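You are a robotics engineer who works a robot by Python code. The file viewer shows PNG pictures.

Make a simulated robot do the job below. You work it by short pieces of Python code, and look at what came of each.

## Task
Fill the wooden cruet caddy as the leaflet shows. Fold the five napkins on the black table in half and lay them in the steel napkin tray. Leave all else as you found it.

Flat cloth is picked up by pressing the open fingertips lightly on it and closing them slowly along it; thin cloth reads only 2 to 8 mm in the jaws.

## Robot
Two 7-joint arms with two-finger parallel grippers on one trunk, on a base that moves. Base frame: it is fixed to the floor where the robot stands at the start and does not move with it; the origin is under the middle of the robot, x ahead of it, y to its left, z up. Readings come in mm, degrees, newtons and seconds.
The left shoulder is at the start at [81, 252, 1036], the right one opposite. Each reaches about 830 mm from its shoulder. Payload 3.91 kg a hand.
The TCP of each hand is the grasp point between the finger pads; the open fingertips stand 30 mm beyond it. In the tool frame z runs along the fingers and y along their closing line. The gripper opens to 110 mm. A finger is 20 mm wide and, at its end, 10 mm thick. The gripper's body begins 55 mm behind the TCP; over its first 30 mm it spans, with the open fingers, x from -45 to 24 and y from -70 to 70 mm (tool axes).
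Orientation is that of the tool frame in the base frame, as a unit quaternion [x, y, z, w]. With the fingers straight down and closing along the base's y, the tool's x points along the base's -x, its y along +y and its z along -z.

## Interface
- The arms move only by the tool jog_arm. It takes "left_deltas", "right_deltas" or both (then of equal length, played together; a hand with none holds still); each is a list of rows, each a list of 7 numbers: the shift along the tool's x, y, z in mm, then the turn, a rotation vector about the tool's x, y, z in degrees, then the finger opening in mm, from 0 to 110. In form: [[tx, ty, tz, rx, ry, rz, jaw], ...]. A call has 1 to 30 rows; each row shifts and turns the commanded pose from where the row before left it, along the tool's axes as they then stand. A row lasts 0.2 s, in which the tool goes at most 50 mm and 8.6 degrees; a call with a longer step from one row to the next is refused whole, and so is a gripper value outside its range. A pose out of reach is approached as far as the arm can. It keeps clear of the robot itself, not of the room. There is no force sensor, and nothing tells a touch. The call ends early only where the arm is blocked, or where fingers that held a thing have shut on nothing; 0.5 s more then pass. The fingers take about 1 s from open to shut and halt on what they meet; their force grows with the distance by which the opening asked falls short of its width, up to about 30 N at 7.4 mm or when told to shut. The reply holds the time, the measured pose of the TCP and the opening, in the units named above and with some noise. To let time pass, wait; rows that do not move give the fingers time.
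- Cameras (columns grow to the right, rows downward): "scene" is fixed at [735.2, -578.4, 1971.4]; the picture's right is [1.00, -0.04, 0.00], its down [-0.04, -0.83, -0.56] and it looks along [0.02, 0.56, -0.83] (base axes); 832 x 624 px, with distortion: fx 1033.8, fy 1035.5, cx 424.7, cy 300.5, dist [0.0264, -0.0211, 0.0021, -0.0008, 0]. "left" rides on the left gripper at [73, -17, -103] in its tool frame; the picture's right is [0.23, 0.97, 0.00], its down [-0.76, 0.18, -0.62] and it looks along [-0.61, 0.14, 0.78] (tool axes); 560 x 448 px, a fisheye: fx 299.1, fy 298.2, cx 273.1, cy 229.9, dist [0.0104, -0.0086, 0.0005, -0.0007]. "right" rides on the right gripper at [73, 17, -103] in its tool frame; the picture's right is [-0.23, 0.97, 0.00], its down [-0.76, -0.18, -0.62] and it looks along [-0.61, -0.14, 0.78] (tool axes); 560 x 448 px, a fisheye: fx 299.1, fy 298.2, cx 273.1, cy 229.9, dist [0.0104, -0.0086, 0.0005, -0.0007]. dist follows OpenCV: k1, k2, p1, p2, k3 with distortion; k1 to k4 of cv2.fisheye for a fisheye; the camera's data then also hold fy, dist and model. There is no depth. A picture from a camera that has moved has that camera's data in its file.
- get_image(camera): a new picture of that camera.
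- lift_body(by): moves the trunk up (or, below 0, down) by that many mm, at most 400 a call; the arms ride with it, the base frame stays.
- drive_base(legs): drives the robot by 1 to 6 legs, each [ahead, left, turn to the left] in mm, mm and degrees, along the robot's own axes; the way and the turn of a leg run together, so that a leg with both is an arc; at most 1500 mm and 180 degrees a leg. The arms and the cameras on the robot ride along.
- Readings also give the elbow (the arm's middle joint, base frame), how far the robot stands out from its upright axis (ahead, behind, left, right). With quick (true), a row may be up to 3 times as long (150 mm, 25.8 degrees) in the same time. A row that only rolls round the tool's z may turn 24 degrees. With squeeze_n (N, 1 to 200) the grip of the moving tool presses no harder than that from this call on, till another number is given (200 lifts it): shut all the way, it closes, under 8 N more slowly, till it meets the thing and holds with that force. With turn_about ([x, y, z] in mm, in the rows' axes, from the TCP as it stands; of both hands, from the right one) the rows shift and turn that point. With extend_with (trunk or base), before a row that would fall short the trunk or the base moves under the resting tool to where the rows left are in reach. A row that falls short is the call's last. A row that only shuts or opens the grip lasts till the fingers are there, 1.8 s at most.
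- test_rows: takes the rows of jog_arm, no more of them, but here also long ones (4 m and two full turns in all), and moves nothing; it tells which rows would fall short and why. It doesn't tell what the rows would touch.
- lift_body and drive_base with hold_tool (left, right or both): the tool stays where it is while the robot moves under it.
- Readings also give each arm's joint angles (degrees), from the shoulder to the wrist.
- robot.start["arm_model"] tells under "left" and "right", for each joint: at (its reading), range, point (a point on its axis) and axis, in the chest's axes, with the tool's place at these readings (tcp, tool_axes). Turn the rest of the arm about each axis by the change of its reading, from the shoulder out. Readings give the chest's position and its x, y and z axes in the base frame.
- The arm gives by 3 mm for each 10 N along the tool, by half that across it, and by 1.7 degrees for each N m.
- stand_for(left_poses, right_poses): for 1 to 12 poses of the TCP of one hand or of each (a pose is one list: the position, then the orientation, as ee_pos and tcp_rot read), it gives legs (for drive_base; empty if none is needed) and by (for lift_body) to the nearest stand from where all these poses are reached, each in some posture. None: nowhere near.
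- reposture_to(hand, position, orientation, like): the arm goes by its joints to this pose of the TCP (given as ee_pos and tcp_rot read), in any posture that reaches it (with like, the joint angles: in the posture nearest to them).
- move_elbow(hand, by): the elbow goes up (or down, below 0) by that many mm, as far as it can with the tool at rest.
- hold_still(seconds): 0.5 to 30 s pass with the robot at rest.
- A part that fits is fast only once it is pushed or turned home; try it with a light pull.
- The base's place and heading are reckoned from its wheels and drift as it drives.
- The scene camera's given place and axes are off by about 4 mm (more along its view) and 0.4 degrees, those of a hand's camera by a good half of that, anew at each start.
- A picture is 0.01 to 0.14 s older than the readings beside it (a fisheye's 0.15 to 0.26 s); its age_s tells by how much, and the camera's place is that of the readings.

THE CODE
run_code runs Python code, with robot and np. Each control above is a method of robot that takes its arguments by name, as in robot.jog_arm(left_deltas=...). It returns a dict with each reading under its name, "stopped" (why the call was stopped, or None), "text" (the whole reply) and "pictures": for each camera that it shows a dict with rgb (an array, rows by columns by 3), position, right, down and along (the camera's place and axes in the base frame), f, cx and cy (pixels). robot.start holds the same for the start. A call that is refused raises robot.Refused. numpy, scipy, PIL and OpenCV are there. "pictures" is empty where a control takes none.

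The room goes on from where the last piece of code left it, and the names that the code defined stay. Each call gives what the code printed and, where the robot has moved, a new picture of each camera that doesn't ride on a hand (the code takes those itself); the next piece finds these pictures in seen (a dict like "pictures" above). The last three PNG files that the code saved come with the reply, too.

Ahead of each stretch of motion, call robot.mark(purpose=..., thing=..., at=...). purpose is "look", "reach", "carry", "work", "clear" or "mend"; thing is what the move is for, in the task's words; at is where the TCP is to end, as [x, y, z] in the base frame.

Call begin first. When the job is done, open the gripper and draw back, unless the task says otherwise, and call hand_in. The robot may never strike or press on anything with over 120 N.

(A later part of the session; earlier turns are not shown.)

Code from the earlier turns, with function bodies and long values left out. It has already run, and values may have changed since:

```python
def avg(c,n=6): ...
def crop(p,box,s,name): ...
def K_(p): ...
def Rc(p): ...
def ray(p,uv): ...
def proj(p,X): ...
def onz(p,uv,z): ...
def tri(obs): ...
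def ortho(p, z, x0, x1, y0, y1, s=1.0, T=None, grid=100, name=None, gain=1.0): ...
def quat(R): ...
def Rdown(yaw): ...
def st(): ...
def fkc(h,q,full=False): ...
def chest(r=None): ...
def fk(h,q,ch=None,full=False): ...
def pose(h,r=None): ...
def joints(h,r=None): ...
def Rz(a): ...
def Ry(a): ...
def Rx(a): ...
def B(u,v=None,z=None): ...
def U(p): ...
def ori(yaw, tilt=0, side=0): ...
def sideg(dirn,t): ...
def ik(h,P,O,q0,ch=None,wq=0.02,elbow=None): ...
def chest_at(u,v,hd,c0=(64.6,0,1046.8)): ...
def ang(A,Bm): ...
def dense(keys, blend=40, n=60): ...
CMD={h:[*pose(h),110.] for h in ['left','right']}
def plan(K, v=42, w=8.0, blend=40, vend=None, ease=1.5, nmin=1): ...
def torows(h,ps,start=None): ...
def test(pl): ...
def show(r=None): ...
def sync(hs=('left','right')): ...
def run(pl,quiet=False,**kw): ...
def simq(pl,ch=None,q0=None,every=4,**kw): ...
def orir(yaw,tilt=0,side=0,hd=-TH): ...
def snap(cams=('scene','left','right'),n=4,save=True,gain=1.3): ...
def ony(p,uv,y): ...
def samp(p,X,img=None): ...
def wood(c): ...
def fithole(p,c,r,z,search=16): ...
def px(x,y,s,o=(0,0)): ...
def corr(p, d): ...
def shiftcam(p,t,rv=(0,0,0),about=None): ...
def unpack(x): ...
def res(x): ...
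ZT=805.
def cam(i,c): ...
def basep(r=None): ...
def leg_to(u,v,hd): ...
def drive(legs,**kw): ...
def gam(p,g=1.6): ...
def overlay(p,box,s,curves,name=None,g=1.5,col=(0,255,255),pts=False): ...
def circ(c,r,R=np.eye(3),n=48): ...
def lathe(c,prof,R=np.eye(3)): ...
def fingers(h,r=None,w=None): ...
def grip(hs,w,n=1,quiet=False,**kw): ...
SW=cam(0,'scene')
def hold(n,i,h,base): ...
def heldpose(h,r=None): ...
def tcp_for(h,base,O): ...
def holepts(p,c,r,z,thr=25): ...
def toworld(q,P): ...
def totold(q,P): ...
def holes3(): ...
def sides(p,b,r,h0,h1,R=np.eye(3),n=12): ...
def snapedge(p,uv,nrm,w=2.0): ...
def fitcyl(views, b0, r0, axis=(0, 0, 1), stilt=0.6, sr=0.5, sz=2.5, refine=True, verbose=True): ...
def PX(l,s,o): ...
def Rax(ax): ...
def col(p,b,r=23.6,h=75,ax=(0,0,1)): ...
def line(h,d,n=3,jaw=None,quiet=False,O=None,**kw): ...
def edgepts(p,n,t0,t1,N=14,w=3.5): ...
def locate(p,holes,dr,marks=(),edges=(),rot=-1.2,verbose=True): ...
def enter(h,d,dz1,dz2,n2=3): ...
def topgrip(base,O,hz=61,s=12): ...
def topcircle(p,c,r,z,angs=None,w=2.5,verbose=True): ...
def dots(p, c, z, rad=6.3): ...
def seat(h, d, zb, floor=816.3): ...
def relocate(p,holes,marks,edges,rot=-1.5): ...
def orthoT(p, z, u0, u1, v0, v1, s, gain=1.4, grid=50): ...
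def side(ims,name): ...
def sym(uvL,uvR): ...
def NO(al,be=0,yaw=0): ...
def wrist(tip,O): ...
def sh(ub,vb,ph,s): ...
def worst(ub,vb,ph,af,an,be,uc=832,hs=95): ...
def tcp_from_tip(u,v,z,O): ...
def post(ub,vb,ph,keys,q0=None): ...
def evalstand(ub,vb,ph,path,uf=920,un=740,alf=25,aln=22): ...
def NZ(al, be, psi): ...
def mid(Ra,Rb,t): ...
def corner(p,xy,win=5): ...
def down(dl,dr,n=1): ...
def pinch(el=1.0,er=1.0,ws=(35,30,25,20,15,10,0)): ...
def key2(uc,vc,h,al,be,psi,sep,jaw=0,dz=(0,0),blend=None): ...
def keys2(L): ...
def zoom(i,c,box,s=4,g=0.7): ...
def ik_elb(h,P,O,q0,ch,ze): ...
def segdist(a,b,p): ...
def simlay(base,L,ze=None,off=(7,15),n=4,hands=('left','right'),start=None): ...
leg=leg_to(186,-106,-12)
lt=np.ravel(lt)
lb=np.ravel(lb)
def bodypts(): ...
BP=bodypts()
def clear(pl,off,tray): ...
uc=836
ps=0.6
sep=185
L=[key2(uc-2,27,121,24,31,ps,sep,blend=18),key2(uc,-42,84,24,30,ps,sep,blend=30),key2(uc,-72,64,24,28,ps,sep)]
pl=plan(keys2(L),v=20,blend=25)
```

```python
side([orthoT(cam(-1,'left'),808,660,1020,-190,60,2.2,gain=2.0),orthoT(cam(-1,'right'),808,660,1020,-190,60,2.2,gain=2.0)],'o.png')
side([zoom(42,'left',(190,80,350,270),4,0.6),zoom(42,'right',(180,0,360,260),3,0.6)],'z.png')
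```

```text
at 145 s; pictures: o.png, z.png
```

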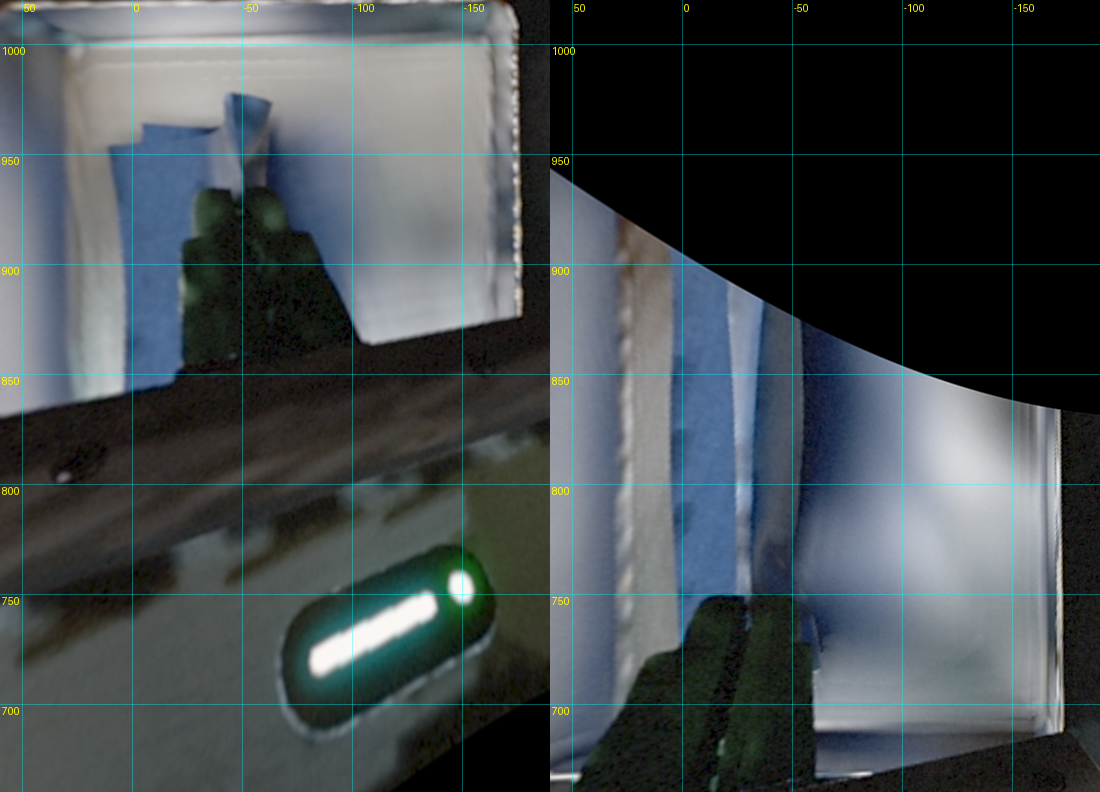

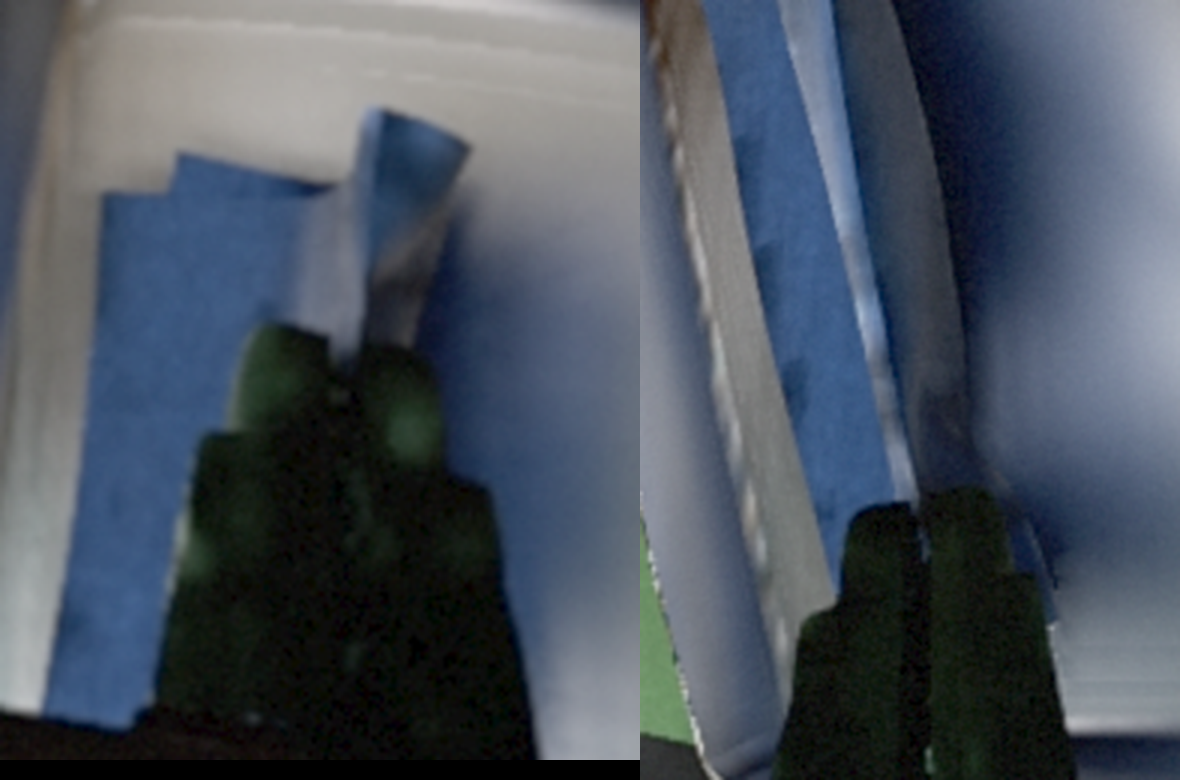

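```python
L=[key2(uc,-108,35,24,24,ps,sep,blend=15),key2(uc,-125,15,24,22,ps,sep)]
pl=plan(keys2(L),v=18,blend=25)
run(pl); snap()
side([orthoT(cam(-1,'left'),808,660,1020,-190,60,2.2,gain=2.0),orthoT(cam(-1,'right'),808,660,1020,-190,60,2.2,gain=2.0)],'o.png')
```

```text
left uvz [ 916.  -135.3  846.1] err [-0.4 -0.8  0.7] 0.12 w 1.8 q [ 128.    1. -110.   46. -105.   84.   55.] elb [ 639.   29. 1054.]
right uvz [ 731.  -136.3  845.3] err [-0.4  0.1 -0.1] 0.12 w 1.8 q [ 141.    8. -116.   96.  -98.   39.   88.] elb [ 526. -458. 1124.]
t 146.4 base uv [ 185.1 -110.7] -12.0 chest [264.3, 88.5, 1048.0] out [770.0, 320.0, 320.0, 330.0] stopped None
snap 43
at 146 s; pictures: scene, left.png, right.png, o.png
```

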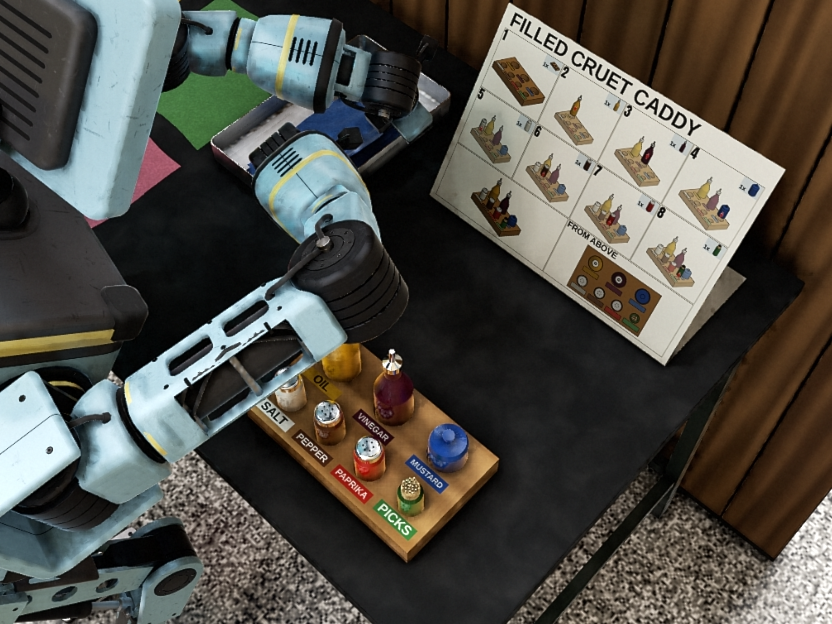

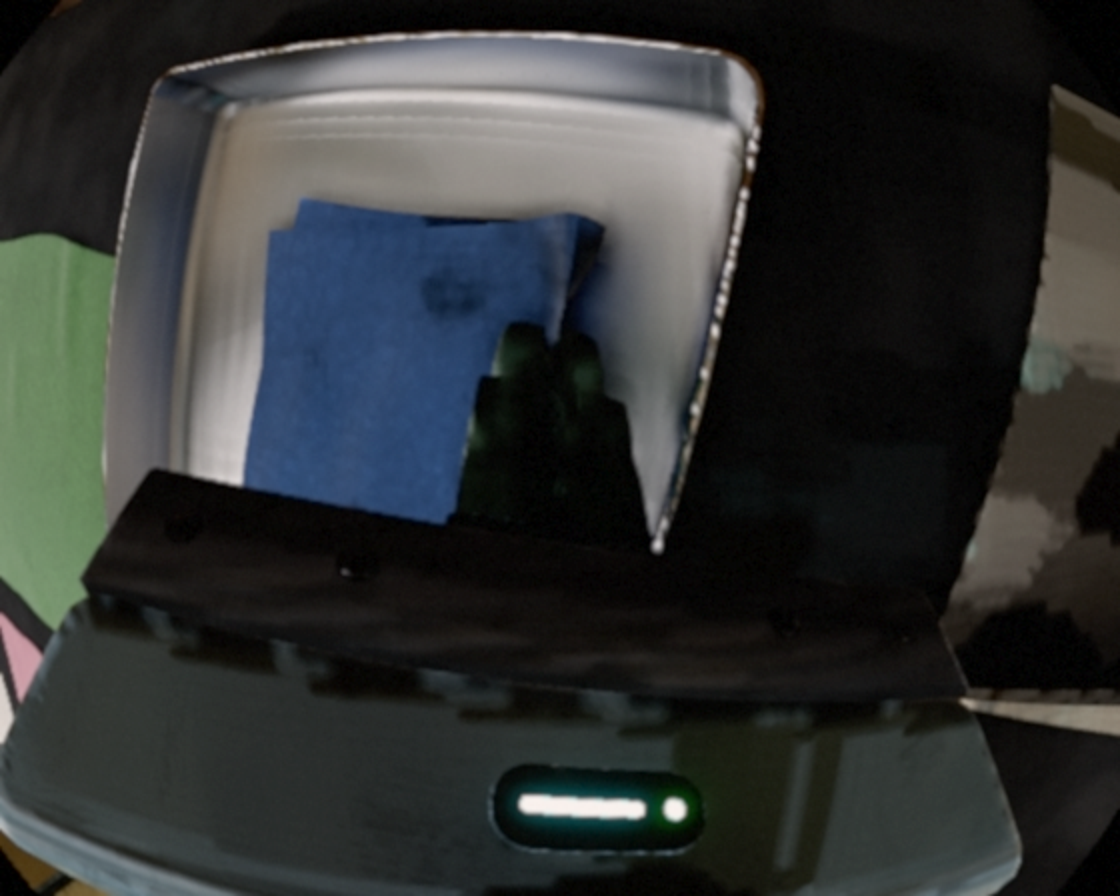

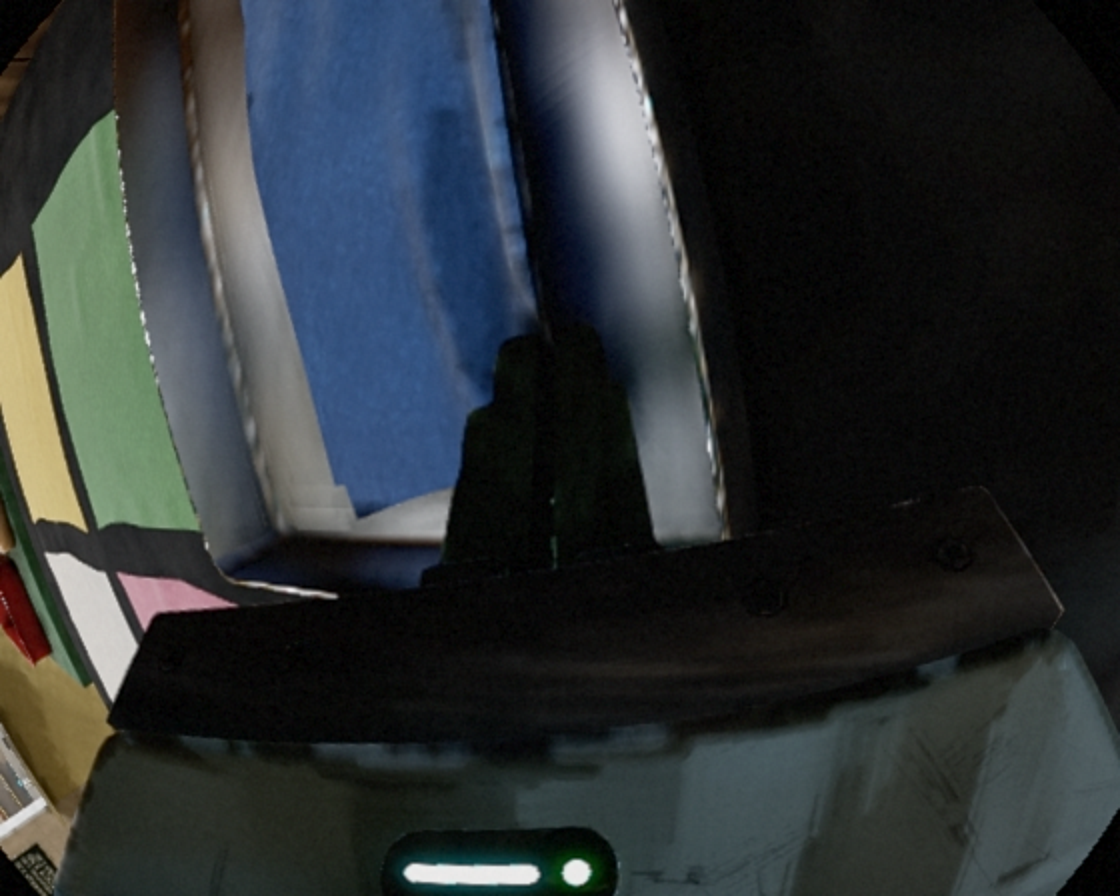

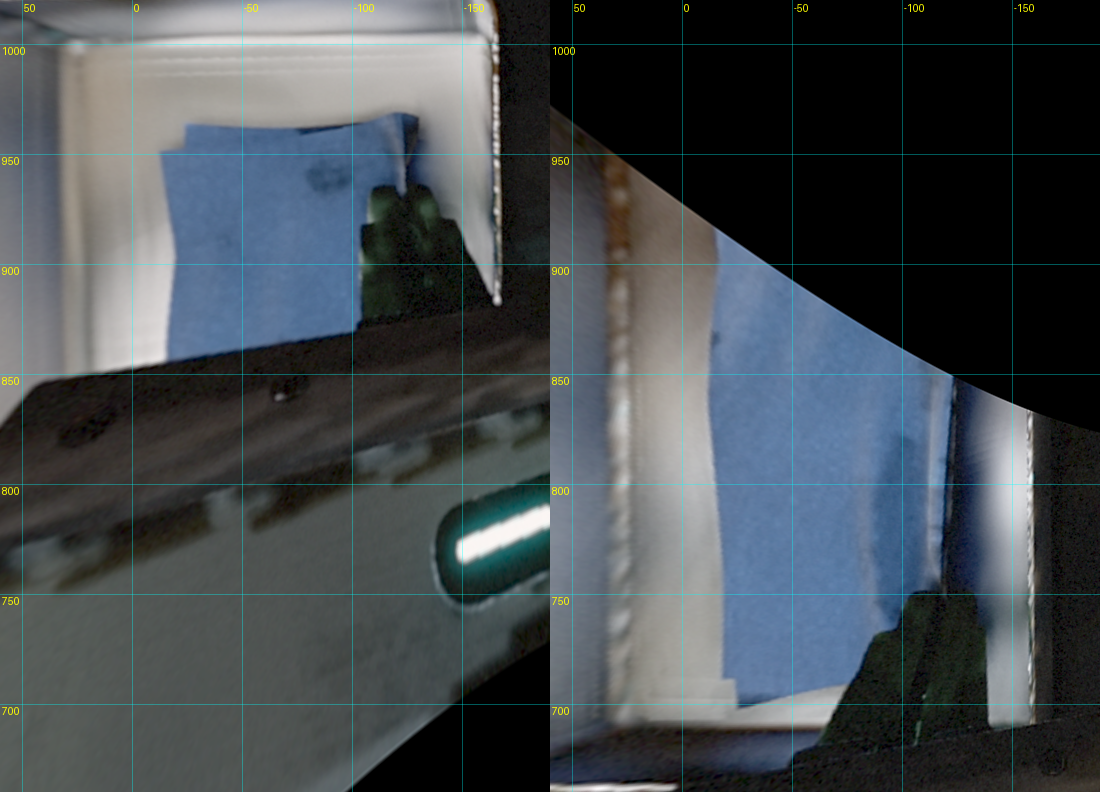

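```python
def retreat_keys(uc,ve,he,ps,sep,end=(765,-118,120)):
    return [key2(uc-12,ve-11,he+30,23,20,ps,sep,jaw=20,blend=20),key2(uc-35,ve-2,he+75,18,10,ps*0.5,sep,jaw=32,blend=30),key2(*end,12,0,0,188,jaw=40)]
Lr=retreat_keys(uc,-125,15,ps,sep)
c0={h:list(CMD[h]) for h in CMD}
for h in CMD: CMD[h][2]=18
pl=plan(keys2(Lr),v=30,blend=25)
for h in CMD: CMD[h][2]=c0[h][2]
clear(pl,(7,17),(684,1007,-168,33))
simlay((184.7,-110.7,-12),Lr,off=(7,17))
```

```text
left leaflet 23 rim 6 lowest body 856
right leaflet 139 rim 4 lowest body 856
left q [ 131.    2. -107.   48. -103.   86.   56.] e 0.0 wd 608 elb [ 638.   33. 1071.] axis-to-spout 339
left q [ 136.   11. -101.   59.  -96.   88.   58.] e 0.0 wd 586 elb [ 643.   85. 1100.] axis-to-spout 376
left q [137.  20. -95.  70. -88.  89.  61.] e 0.0 wd 560 elb [ 642.  137. 1110.] axis-to-spout 410
right q [ 145.    9. -114.   98.  -92.   44.   84.] e 0.0 wd 466 elb [ 514. -466. 1143.] axis-to-spout 129
right q [ 150.    4. -109.   94.  -79.   58.   77.] e 0.0 wd 482 elb [ 509. -433. 1176.] axis-to-spout 181
right q [ 155.   -2. -106.   89.  -70.   72.   74.] e 0.0 wd 497 elb [ 502. -395. 1200.] axis-to-spout 219
at 146 s; pictures: none, as the robot has not moved
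```

```python
def retreat_keys(uc,ve,he,ps,sep,end=(765,-118,120),al=12):
    return [key2(uc-10,ve-6,he+30,23,19,ps,sep,jaw=18,blend=20),key2(uc-35,ve+1,he+75,18,9,ps*0.5,sep,jaw=32,blend=30),key2(*end,al,0,0,188,jaw=40)]
Lr=retreat_keys(uc,-125,15,ps,sep)
robot.mark(purpose='clear',thing='blue napkin',at=[float(x) for x in Lr[-1]['left'][0]])
grip(['left','right'],17,quiet=True)
pl=plan(keys2(Lr),v=30,blend=25)
clear(pl,(7,17),(684,1007,-168,33))
run(pl); snap()
side([orthoT(cam(-1,'left'),808,660,1020,-190,60,2.2,gain=1.6),orthoT(cam(-1,'right'),808,660,1020,-190,60,2.2,gain=1.6)],'o.png')
```

```text
left leaflet 25 rim 8 lowest body 857
right leaflet 139 rim 7 lowest body 857
left uvz [ 851.8 -118.6  954.9] err [-0.9 -0.6  0.6] 0.14 w 38.9 q [138.  20. -96.  70. -87.  88.  62.] elb [ 643.  138. 1115.]
right uvz [ 664.2 -118.2  955. ] err [-0.6 -0.2  0.7] 0.25 w 38.9 q [ 155.   -2. -106.   90.  -70.   72.   75.] elb [ 505. -396. 1201.]
t 149.2 base uv [ 185.1 -110.8] -12.0 chest [264.4, 88.4, 1048.2] out [720.0, 320.0, 410.0, 310.0] stopped None
snap 44
at 149 s; pictures: scene, left.png, right.png, o.png
```

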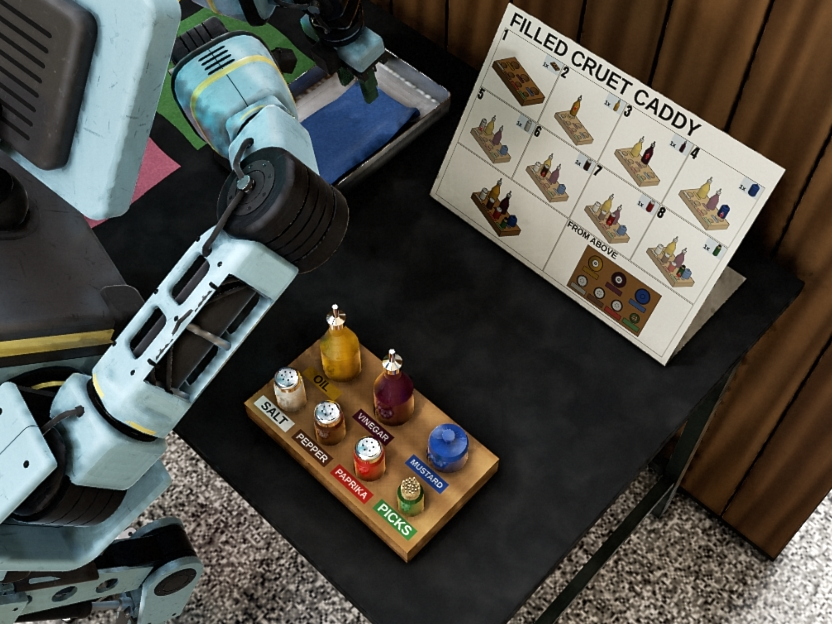

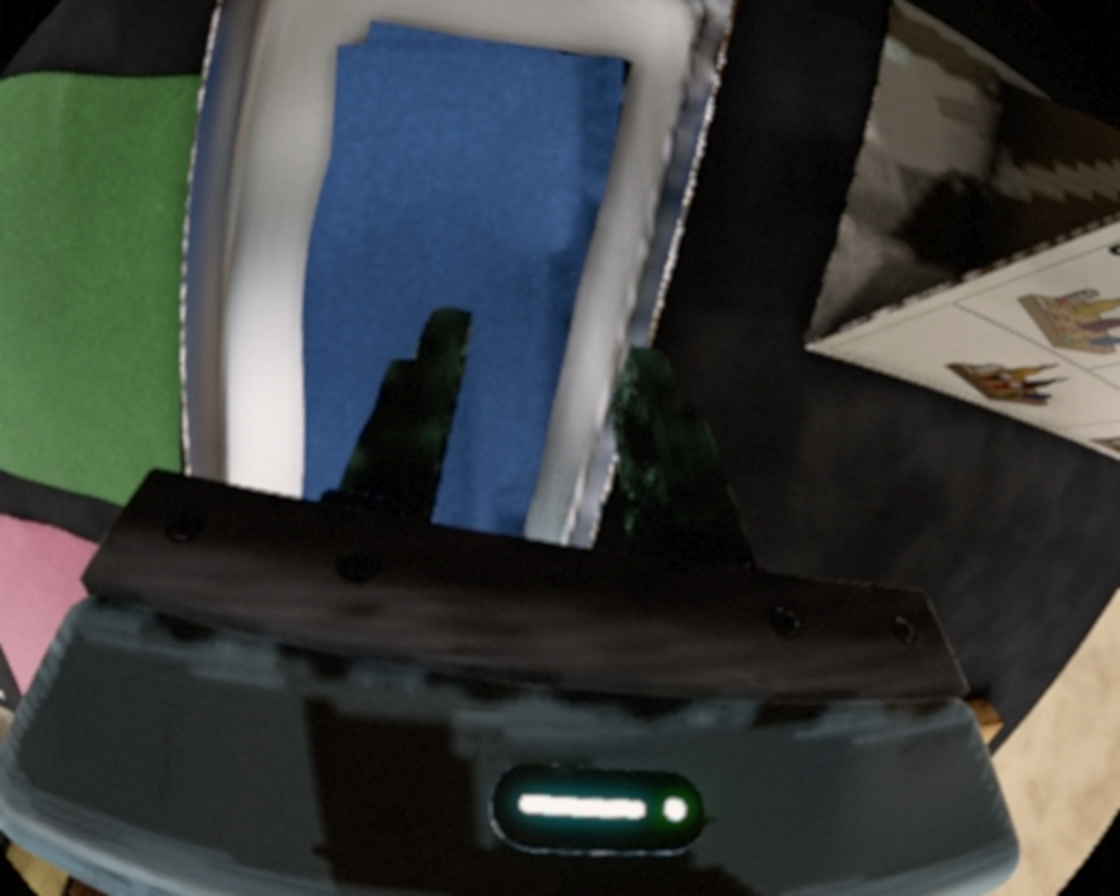

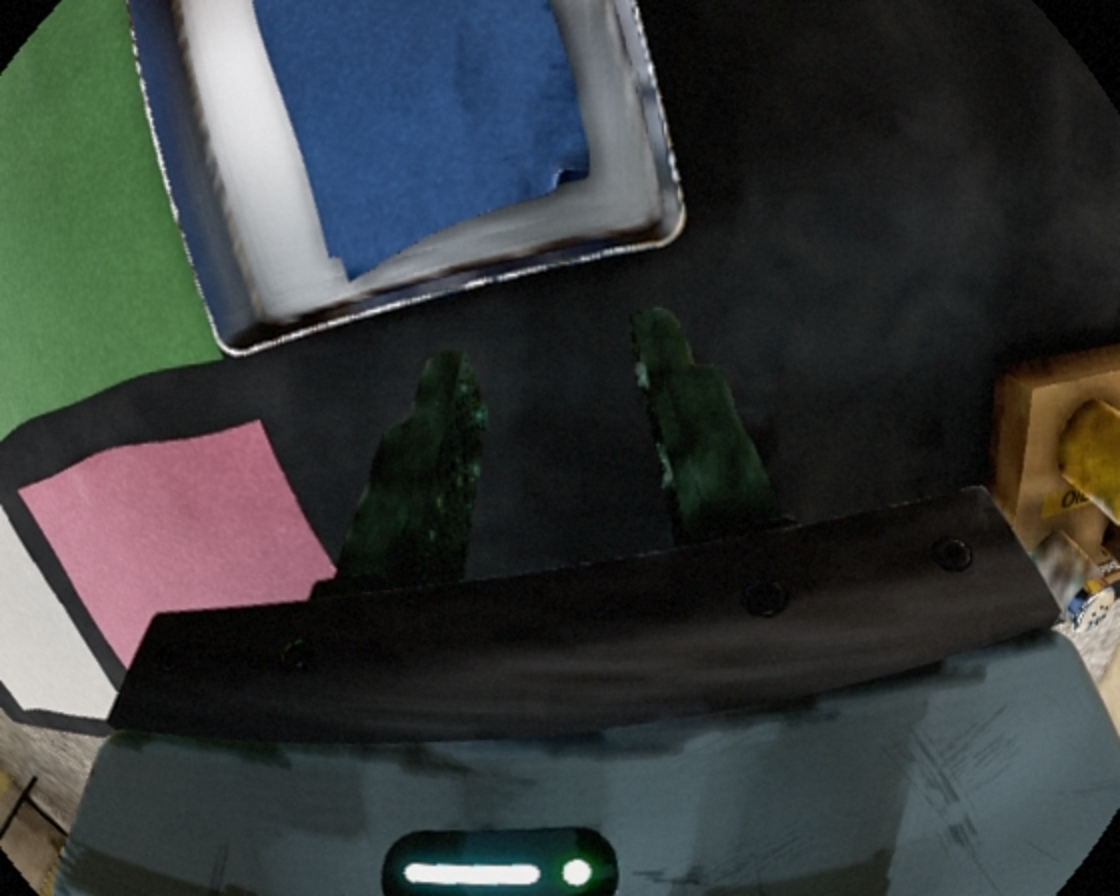

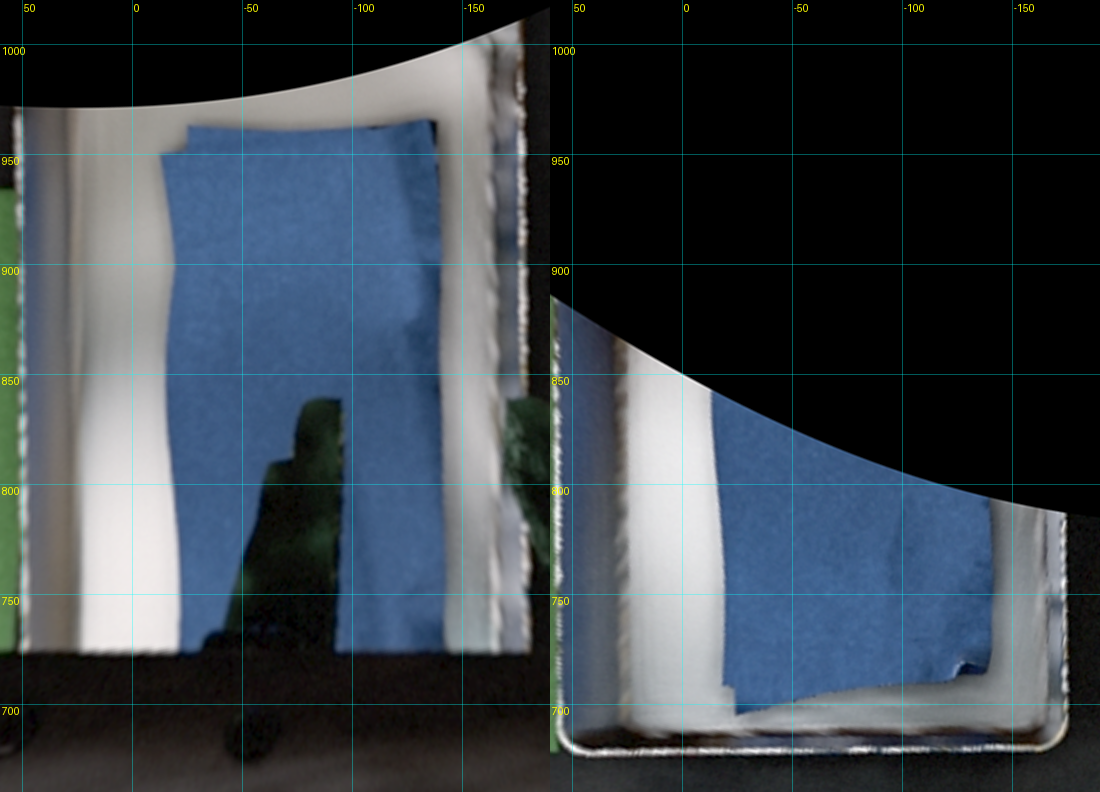

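```python
leg=leg_to(-58,182,-12); print(leg)
robot.mark(purpose='reach',thing='pink napkin',at=[float(x) for x in B(615,175,835)])
drive([leg])
snap()
side([orthoT(cam(-1,c),ZT+1,340,700,0,350,1.6) for c in ('scene','left','right')],'o.png')
```

```text
[-298.6, 235.9, 0.0]
left uvz [607.7 179.7 955. ] err [0. 0. 0.] 0.0 w 38.9 q [138.  20. -96.  70. -87.  88.  62.] elb [ 399.  435. 1116.]
right uvz [420.5 180.  954.7] err [0. 0. 0.] 0.0 w 38.9 q [ 155.   -2. -106.   90.  -70.   72.   75.] elb [ 261.  -97. 1201.]
t 152.2 base uv [-60.8 185.1] -12.1 chest [-118.8, 128.2, 1048.3] out [720.0, 320.0, 410.0, 310.0] stopped None
snap 45
at 152 s; pictures: scene, left.png, right.png, o.png
```

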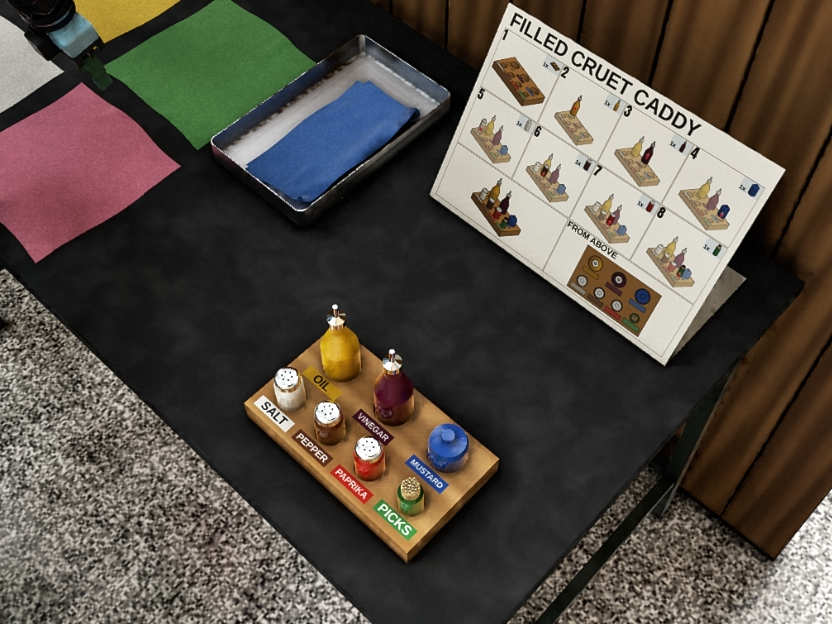

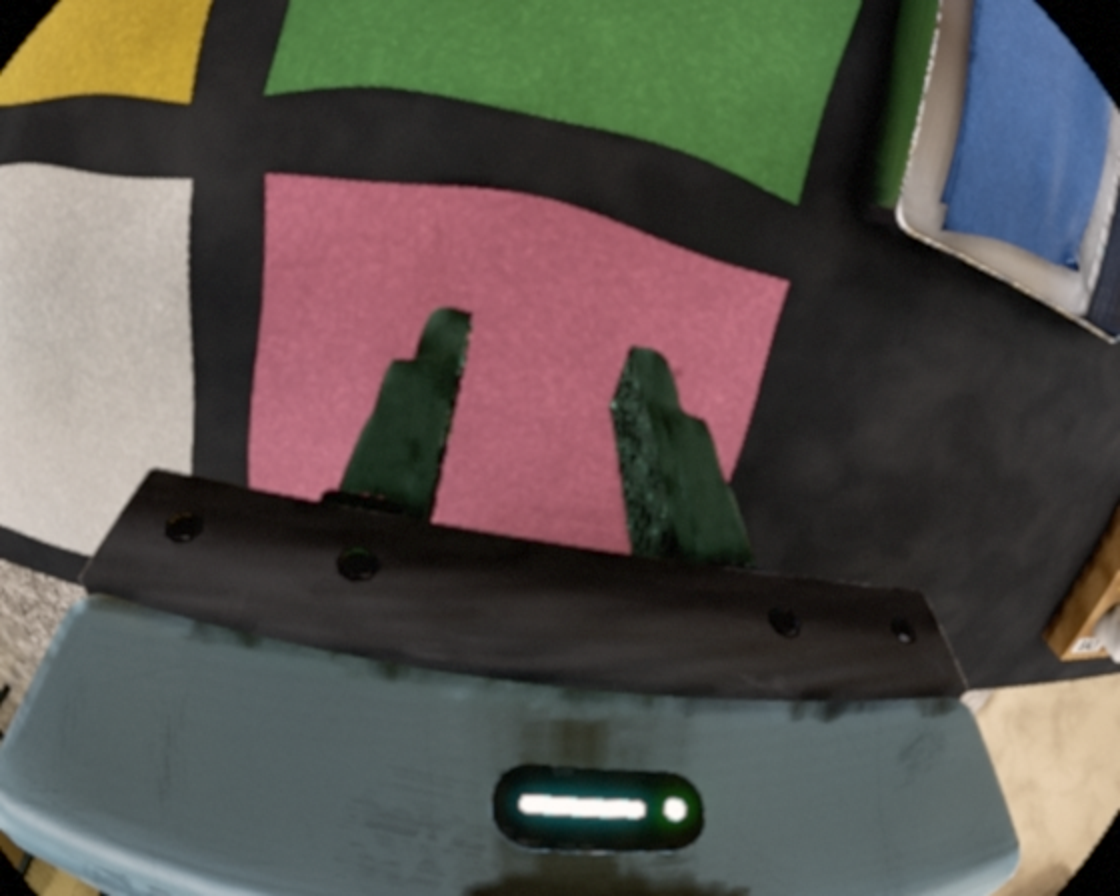

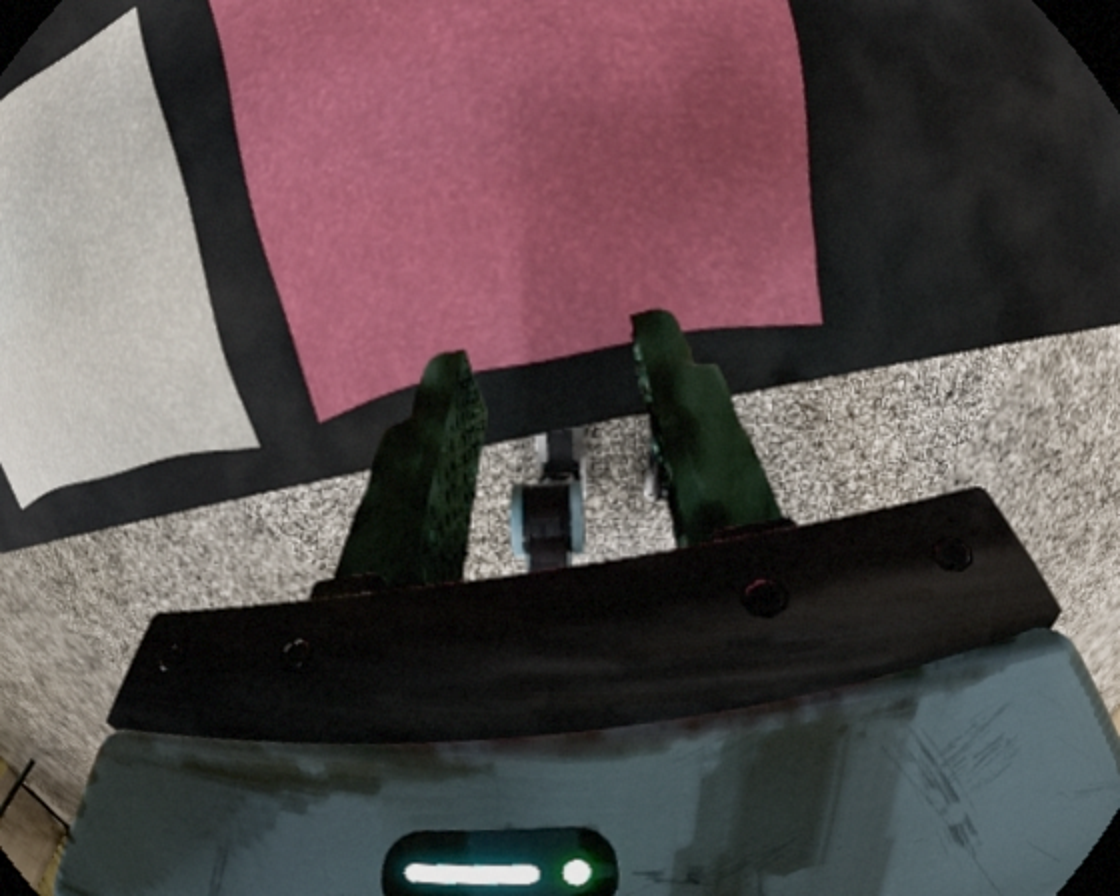

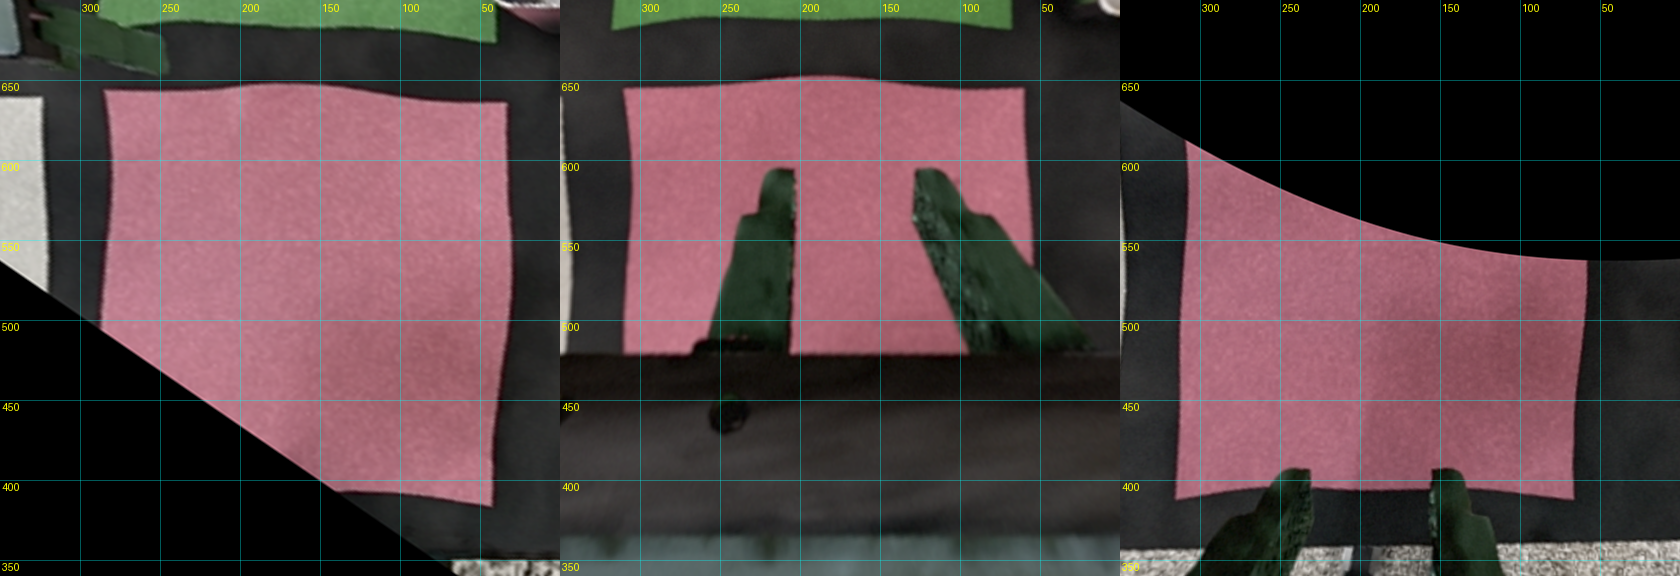

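```python
def corners(i,obs,z=ZT+0.5):
    out={}
    for h,L in obs.items():
        p=cam(i,h); pts=[np.ravel(U(onz(p,corner(p,(a[0]/2-0.25,a[1]/2-0.25)),z))) for a in L]
        d=pts[0]-pts[1]
        print(h,np.round(pts[0],1),np.round(pts[1],1),'mid',np.round((pts[0]+pts[1])/2,1),'len %.1f psi %.2f'%(np.linalg.norm(d),np.degrees(np.arctan2(-d[0],d[1]))))
        out[h]=pts
    return out
corners(37,{'left':[(204,175),(855,294)],'right':[(287,467),(903,336)]})
c=corners(45,{'left':[(265,173),(790,282)],'right':[(319,422),(823,323)]})
```

```text
left [647.7   9.2 805.5] [ 646.6 -239.6  805.5] mid [ 647.2 -115.2  805.5] len 248.8 psi -0.26
right [392.2  14.9 805.5] [ 391.4 -233.5  805.5] mid [ 391.8 -109.3  805.5] len 248.4 psi -0.20
left [644.4 310.4 805.5] [644.7  59.8 805.5] mid [644.6 185.1 805.5] len 250.5 psi 0.07
right [387.7 315.3 805.5] [387.8  66.2 805.5] mid [387.8 190.7 805.5] len 249.1 psi 0.02
at 152 s; pictures: none, as the robot has not moved
```

```python
Op=NZ(12,0,0)
PL=tcp_from_tip(613,188.0,ZT-1.3,Op); PR=tcp_from_tip(425,188.8,ZT-0.7,Op)
robot.mark(purpose='reach',thing='pink napkin',at=[float(x) for x in PL])
K={'left':[(PL+[0,0,22],Op,40,10),(PL,Op,40)],'right':[(PR+[0,0,22],Op,40,10),(PR,Op,40)]}
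pl=plan(K,v=24,blend=10)
print([np.round(U(p[0])[2],1) for p in pl['left']])
run(pl); snap()
```

```text
[np.float64(947.9), np.float64(927.9), np.float64(905.3), np.float64(882.8), np.float64(860.3), np.float64(840.1), np.float64(833.0)]
left uvz [607.4 188.2 835. ] err [0.6 0.2 2. ] 0.46 w 38.5 q [ 128.   22. -100.   75.  -95.   78.   66.] elb [ 407.  449. 1056.]
right uvz [418.3 189.3 836.2] err [-0.5  0.5  2.6] 0.2 w 38.5 q [ 145.   -6. -114.   92.  -81.   62.   83.] elb [ 287.  -78. 1144.]
t 153.8 base uv [-60.9 185.2] -12.1 chest [-119.4, 127.6, 1048.5] out [720.0, 320.0, 420.0, 310.0] stopped None
snap 46
at 154 s; pictures: scene, left.png, right.png
```

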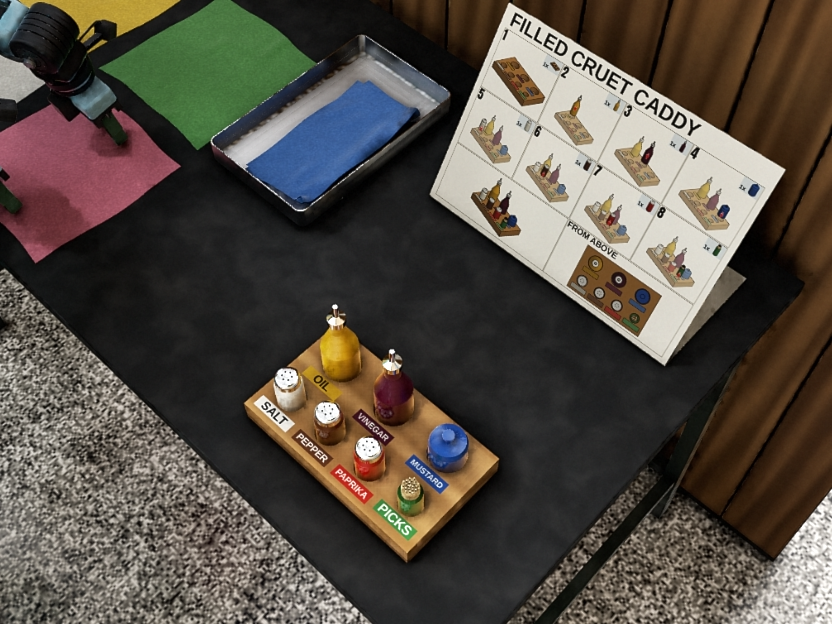

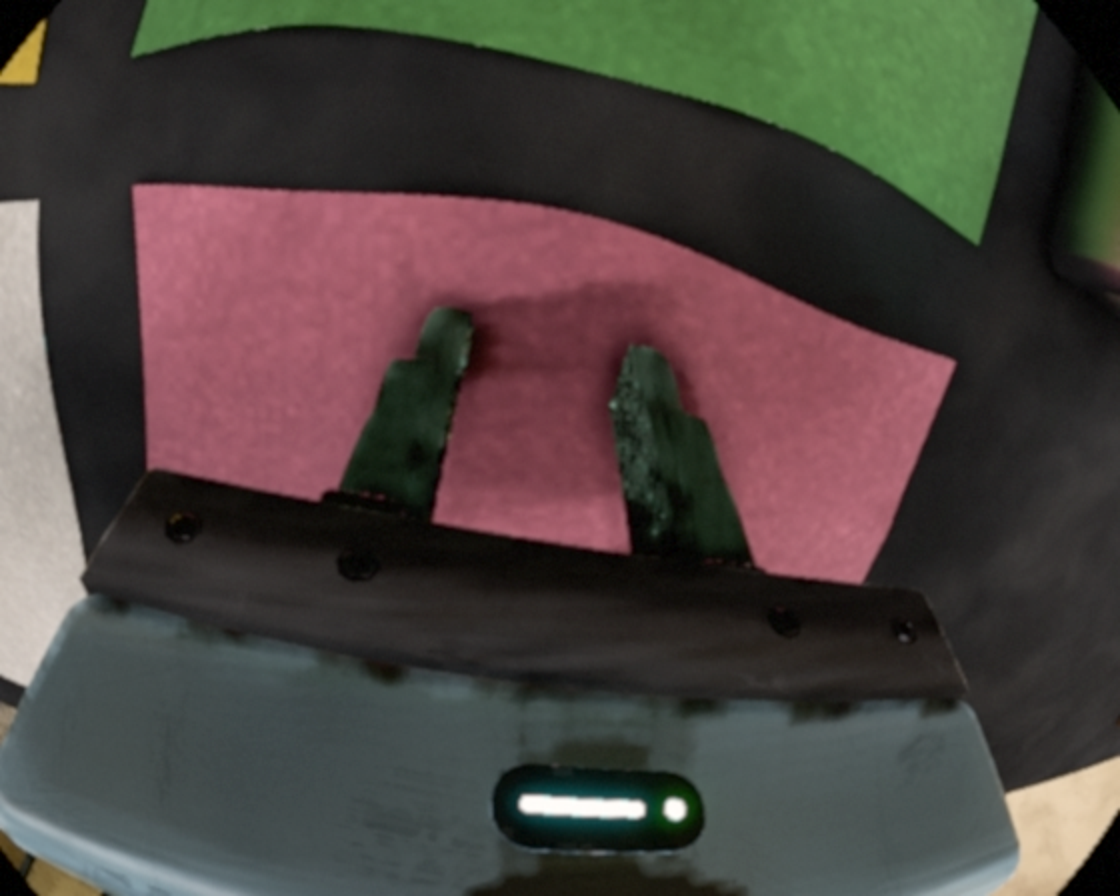

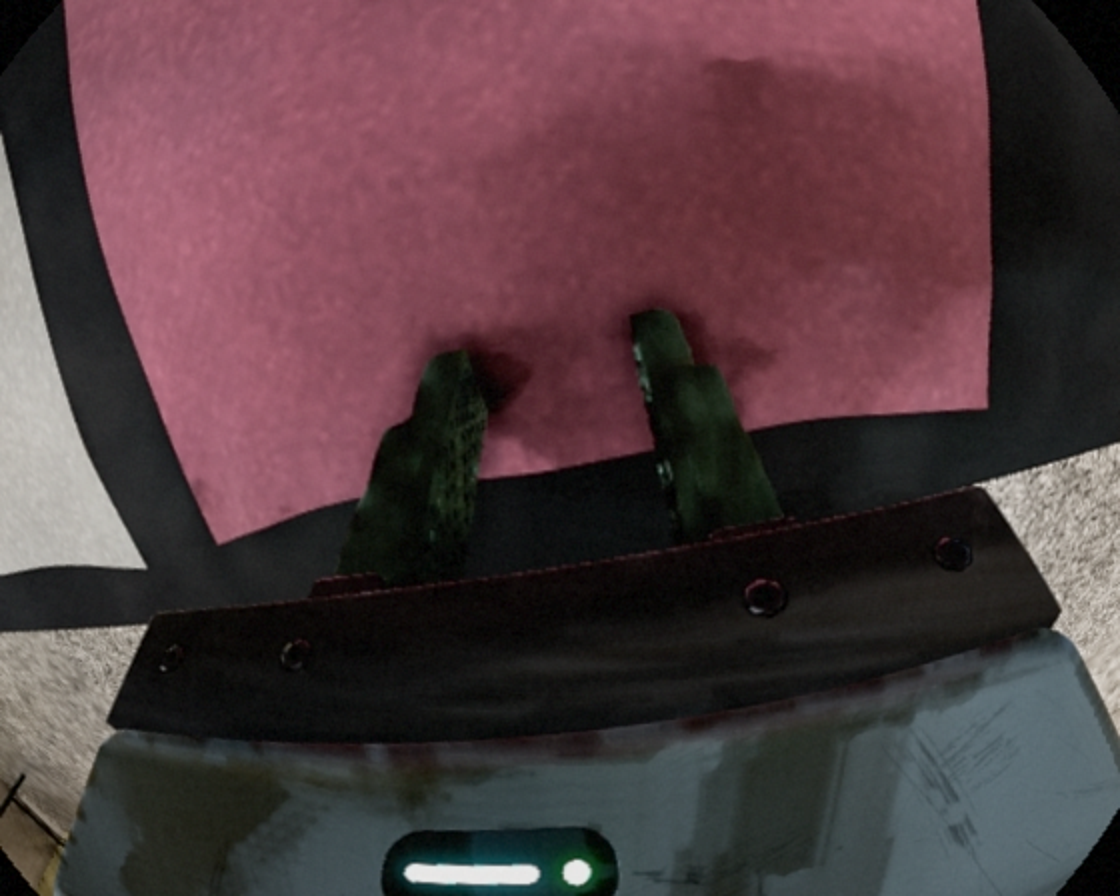

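```python
corners(46,{'left':[(133,184),(956,361)],'right':[(218,545),(987,407)]})
robot.mark(purpose='work',thing='pink napkin',at=[float(x) for x in CMD['left'][0]])
pinch(0,0,ws=(34,29,24,19,14,9,0))
snap(save=False)
side([orthoT(cam(i,c),ZT,340,680,20,350,1.4) for i,c in ((46,'left'),(47,'left'),(46,'right'),(47,'right'))],'o.png')
side([zoom(47,'left',(40,40,520,330),2,0.8),zoom(47,'right',(40,0,520,290),2,0.8)],'z.png')
```

```text
left [644.4 309.3 805.5] [644.8  60.9 805.5] mid [644.6 185.1 805.5] len 248.4 psi 0.09
right [390.1 312.8 805.5] [389.8  65.8 805.5] mid [390.  189.3 805.5] len 247.0 psi -0.07
left uvz [606.8 187.1 835.1] err [-0.  -0.9  2.1] 0.31 w 1.8 q [ 128.   22. -100.   75.  -95.   78.   66.] elb [ 407.  448. 1056.]
right uvz [417.9 189.3 836. ] err [-0.8  0.5  2.4] 0.26 w 1.8 q [ 145.   -6. -115.   92.  -80.   61.   82.] elb [ 286.  -78. 1147.]
t 157.0 base uv [-60.9 185.2] -12.1 chest [-119.3, 127.8, 1048.3] out [720.0, 320.0, 420.0, 310.0] stopped None
snap 47
at 157 s; pictures: scene, o.png, z.png
```

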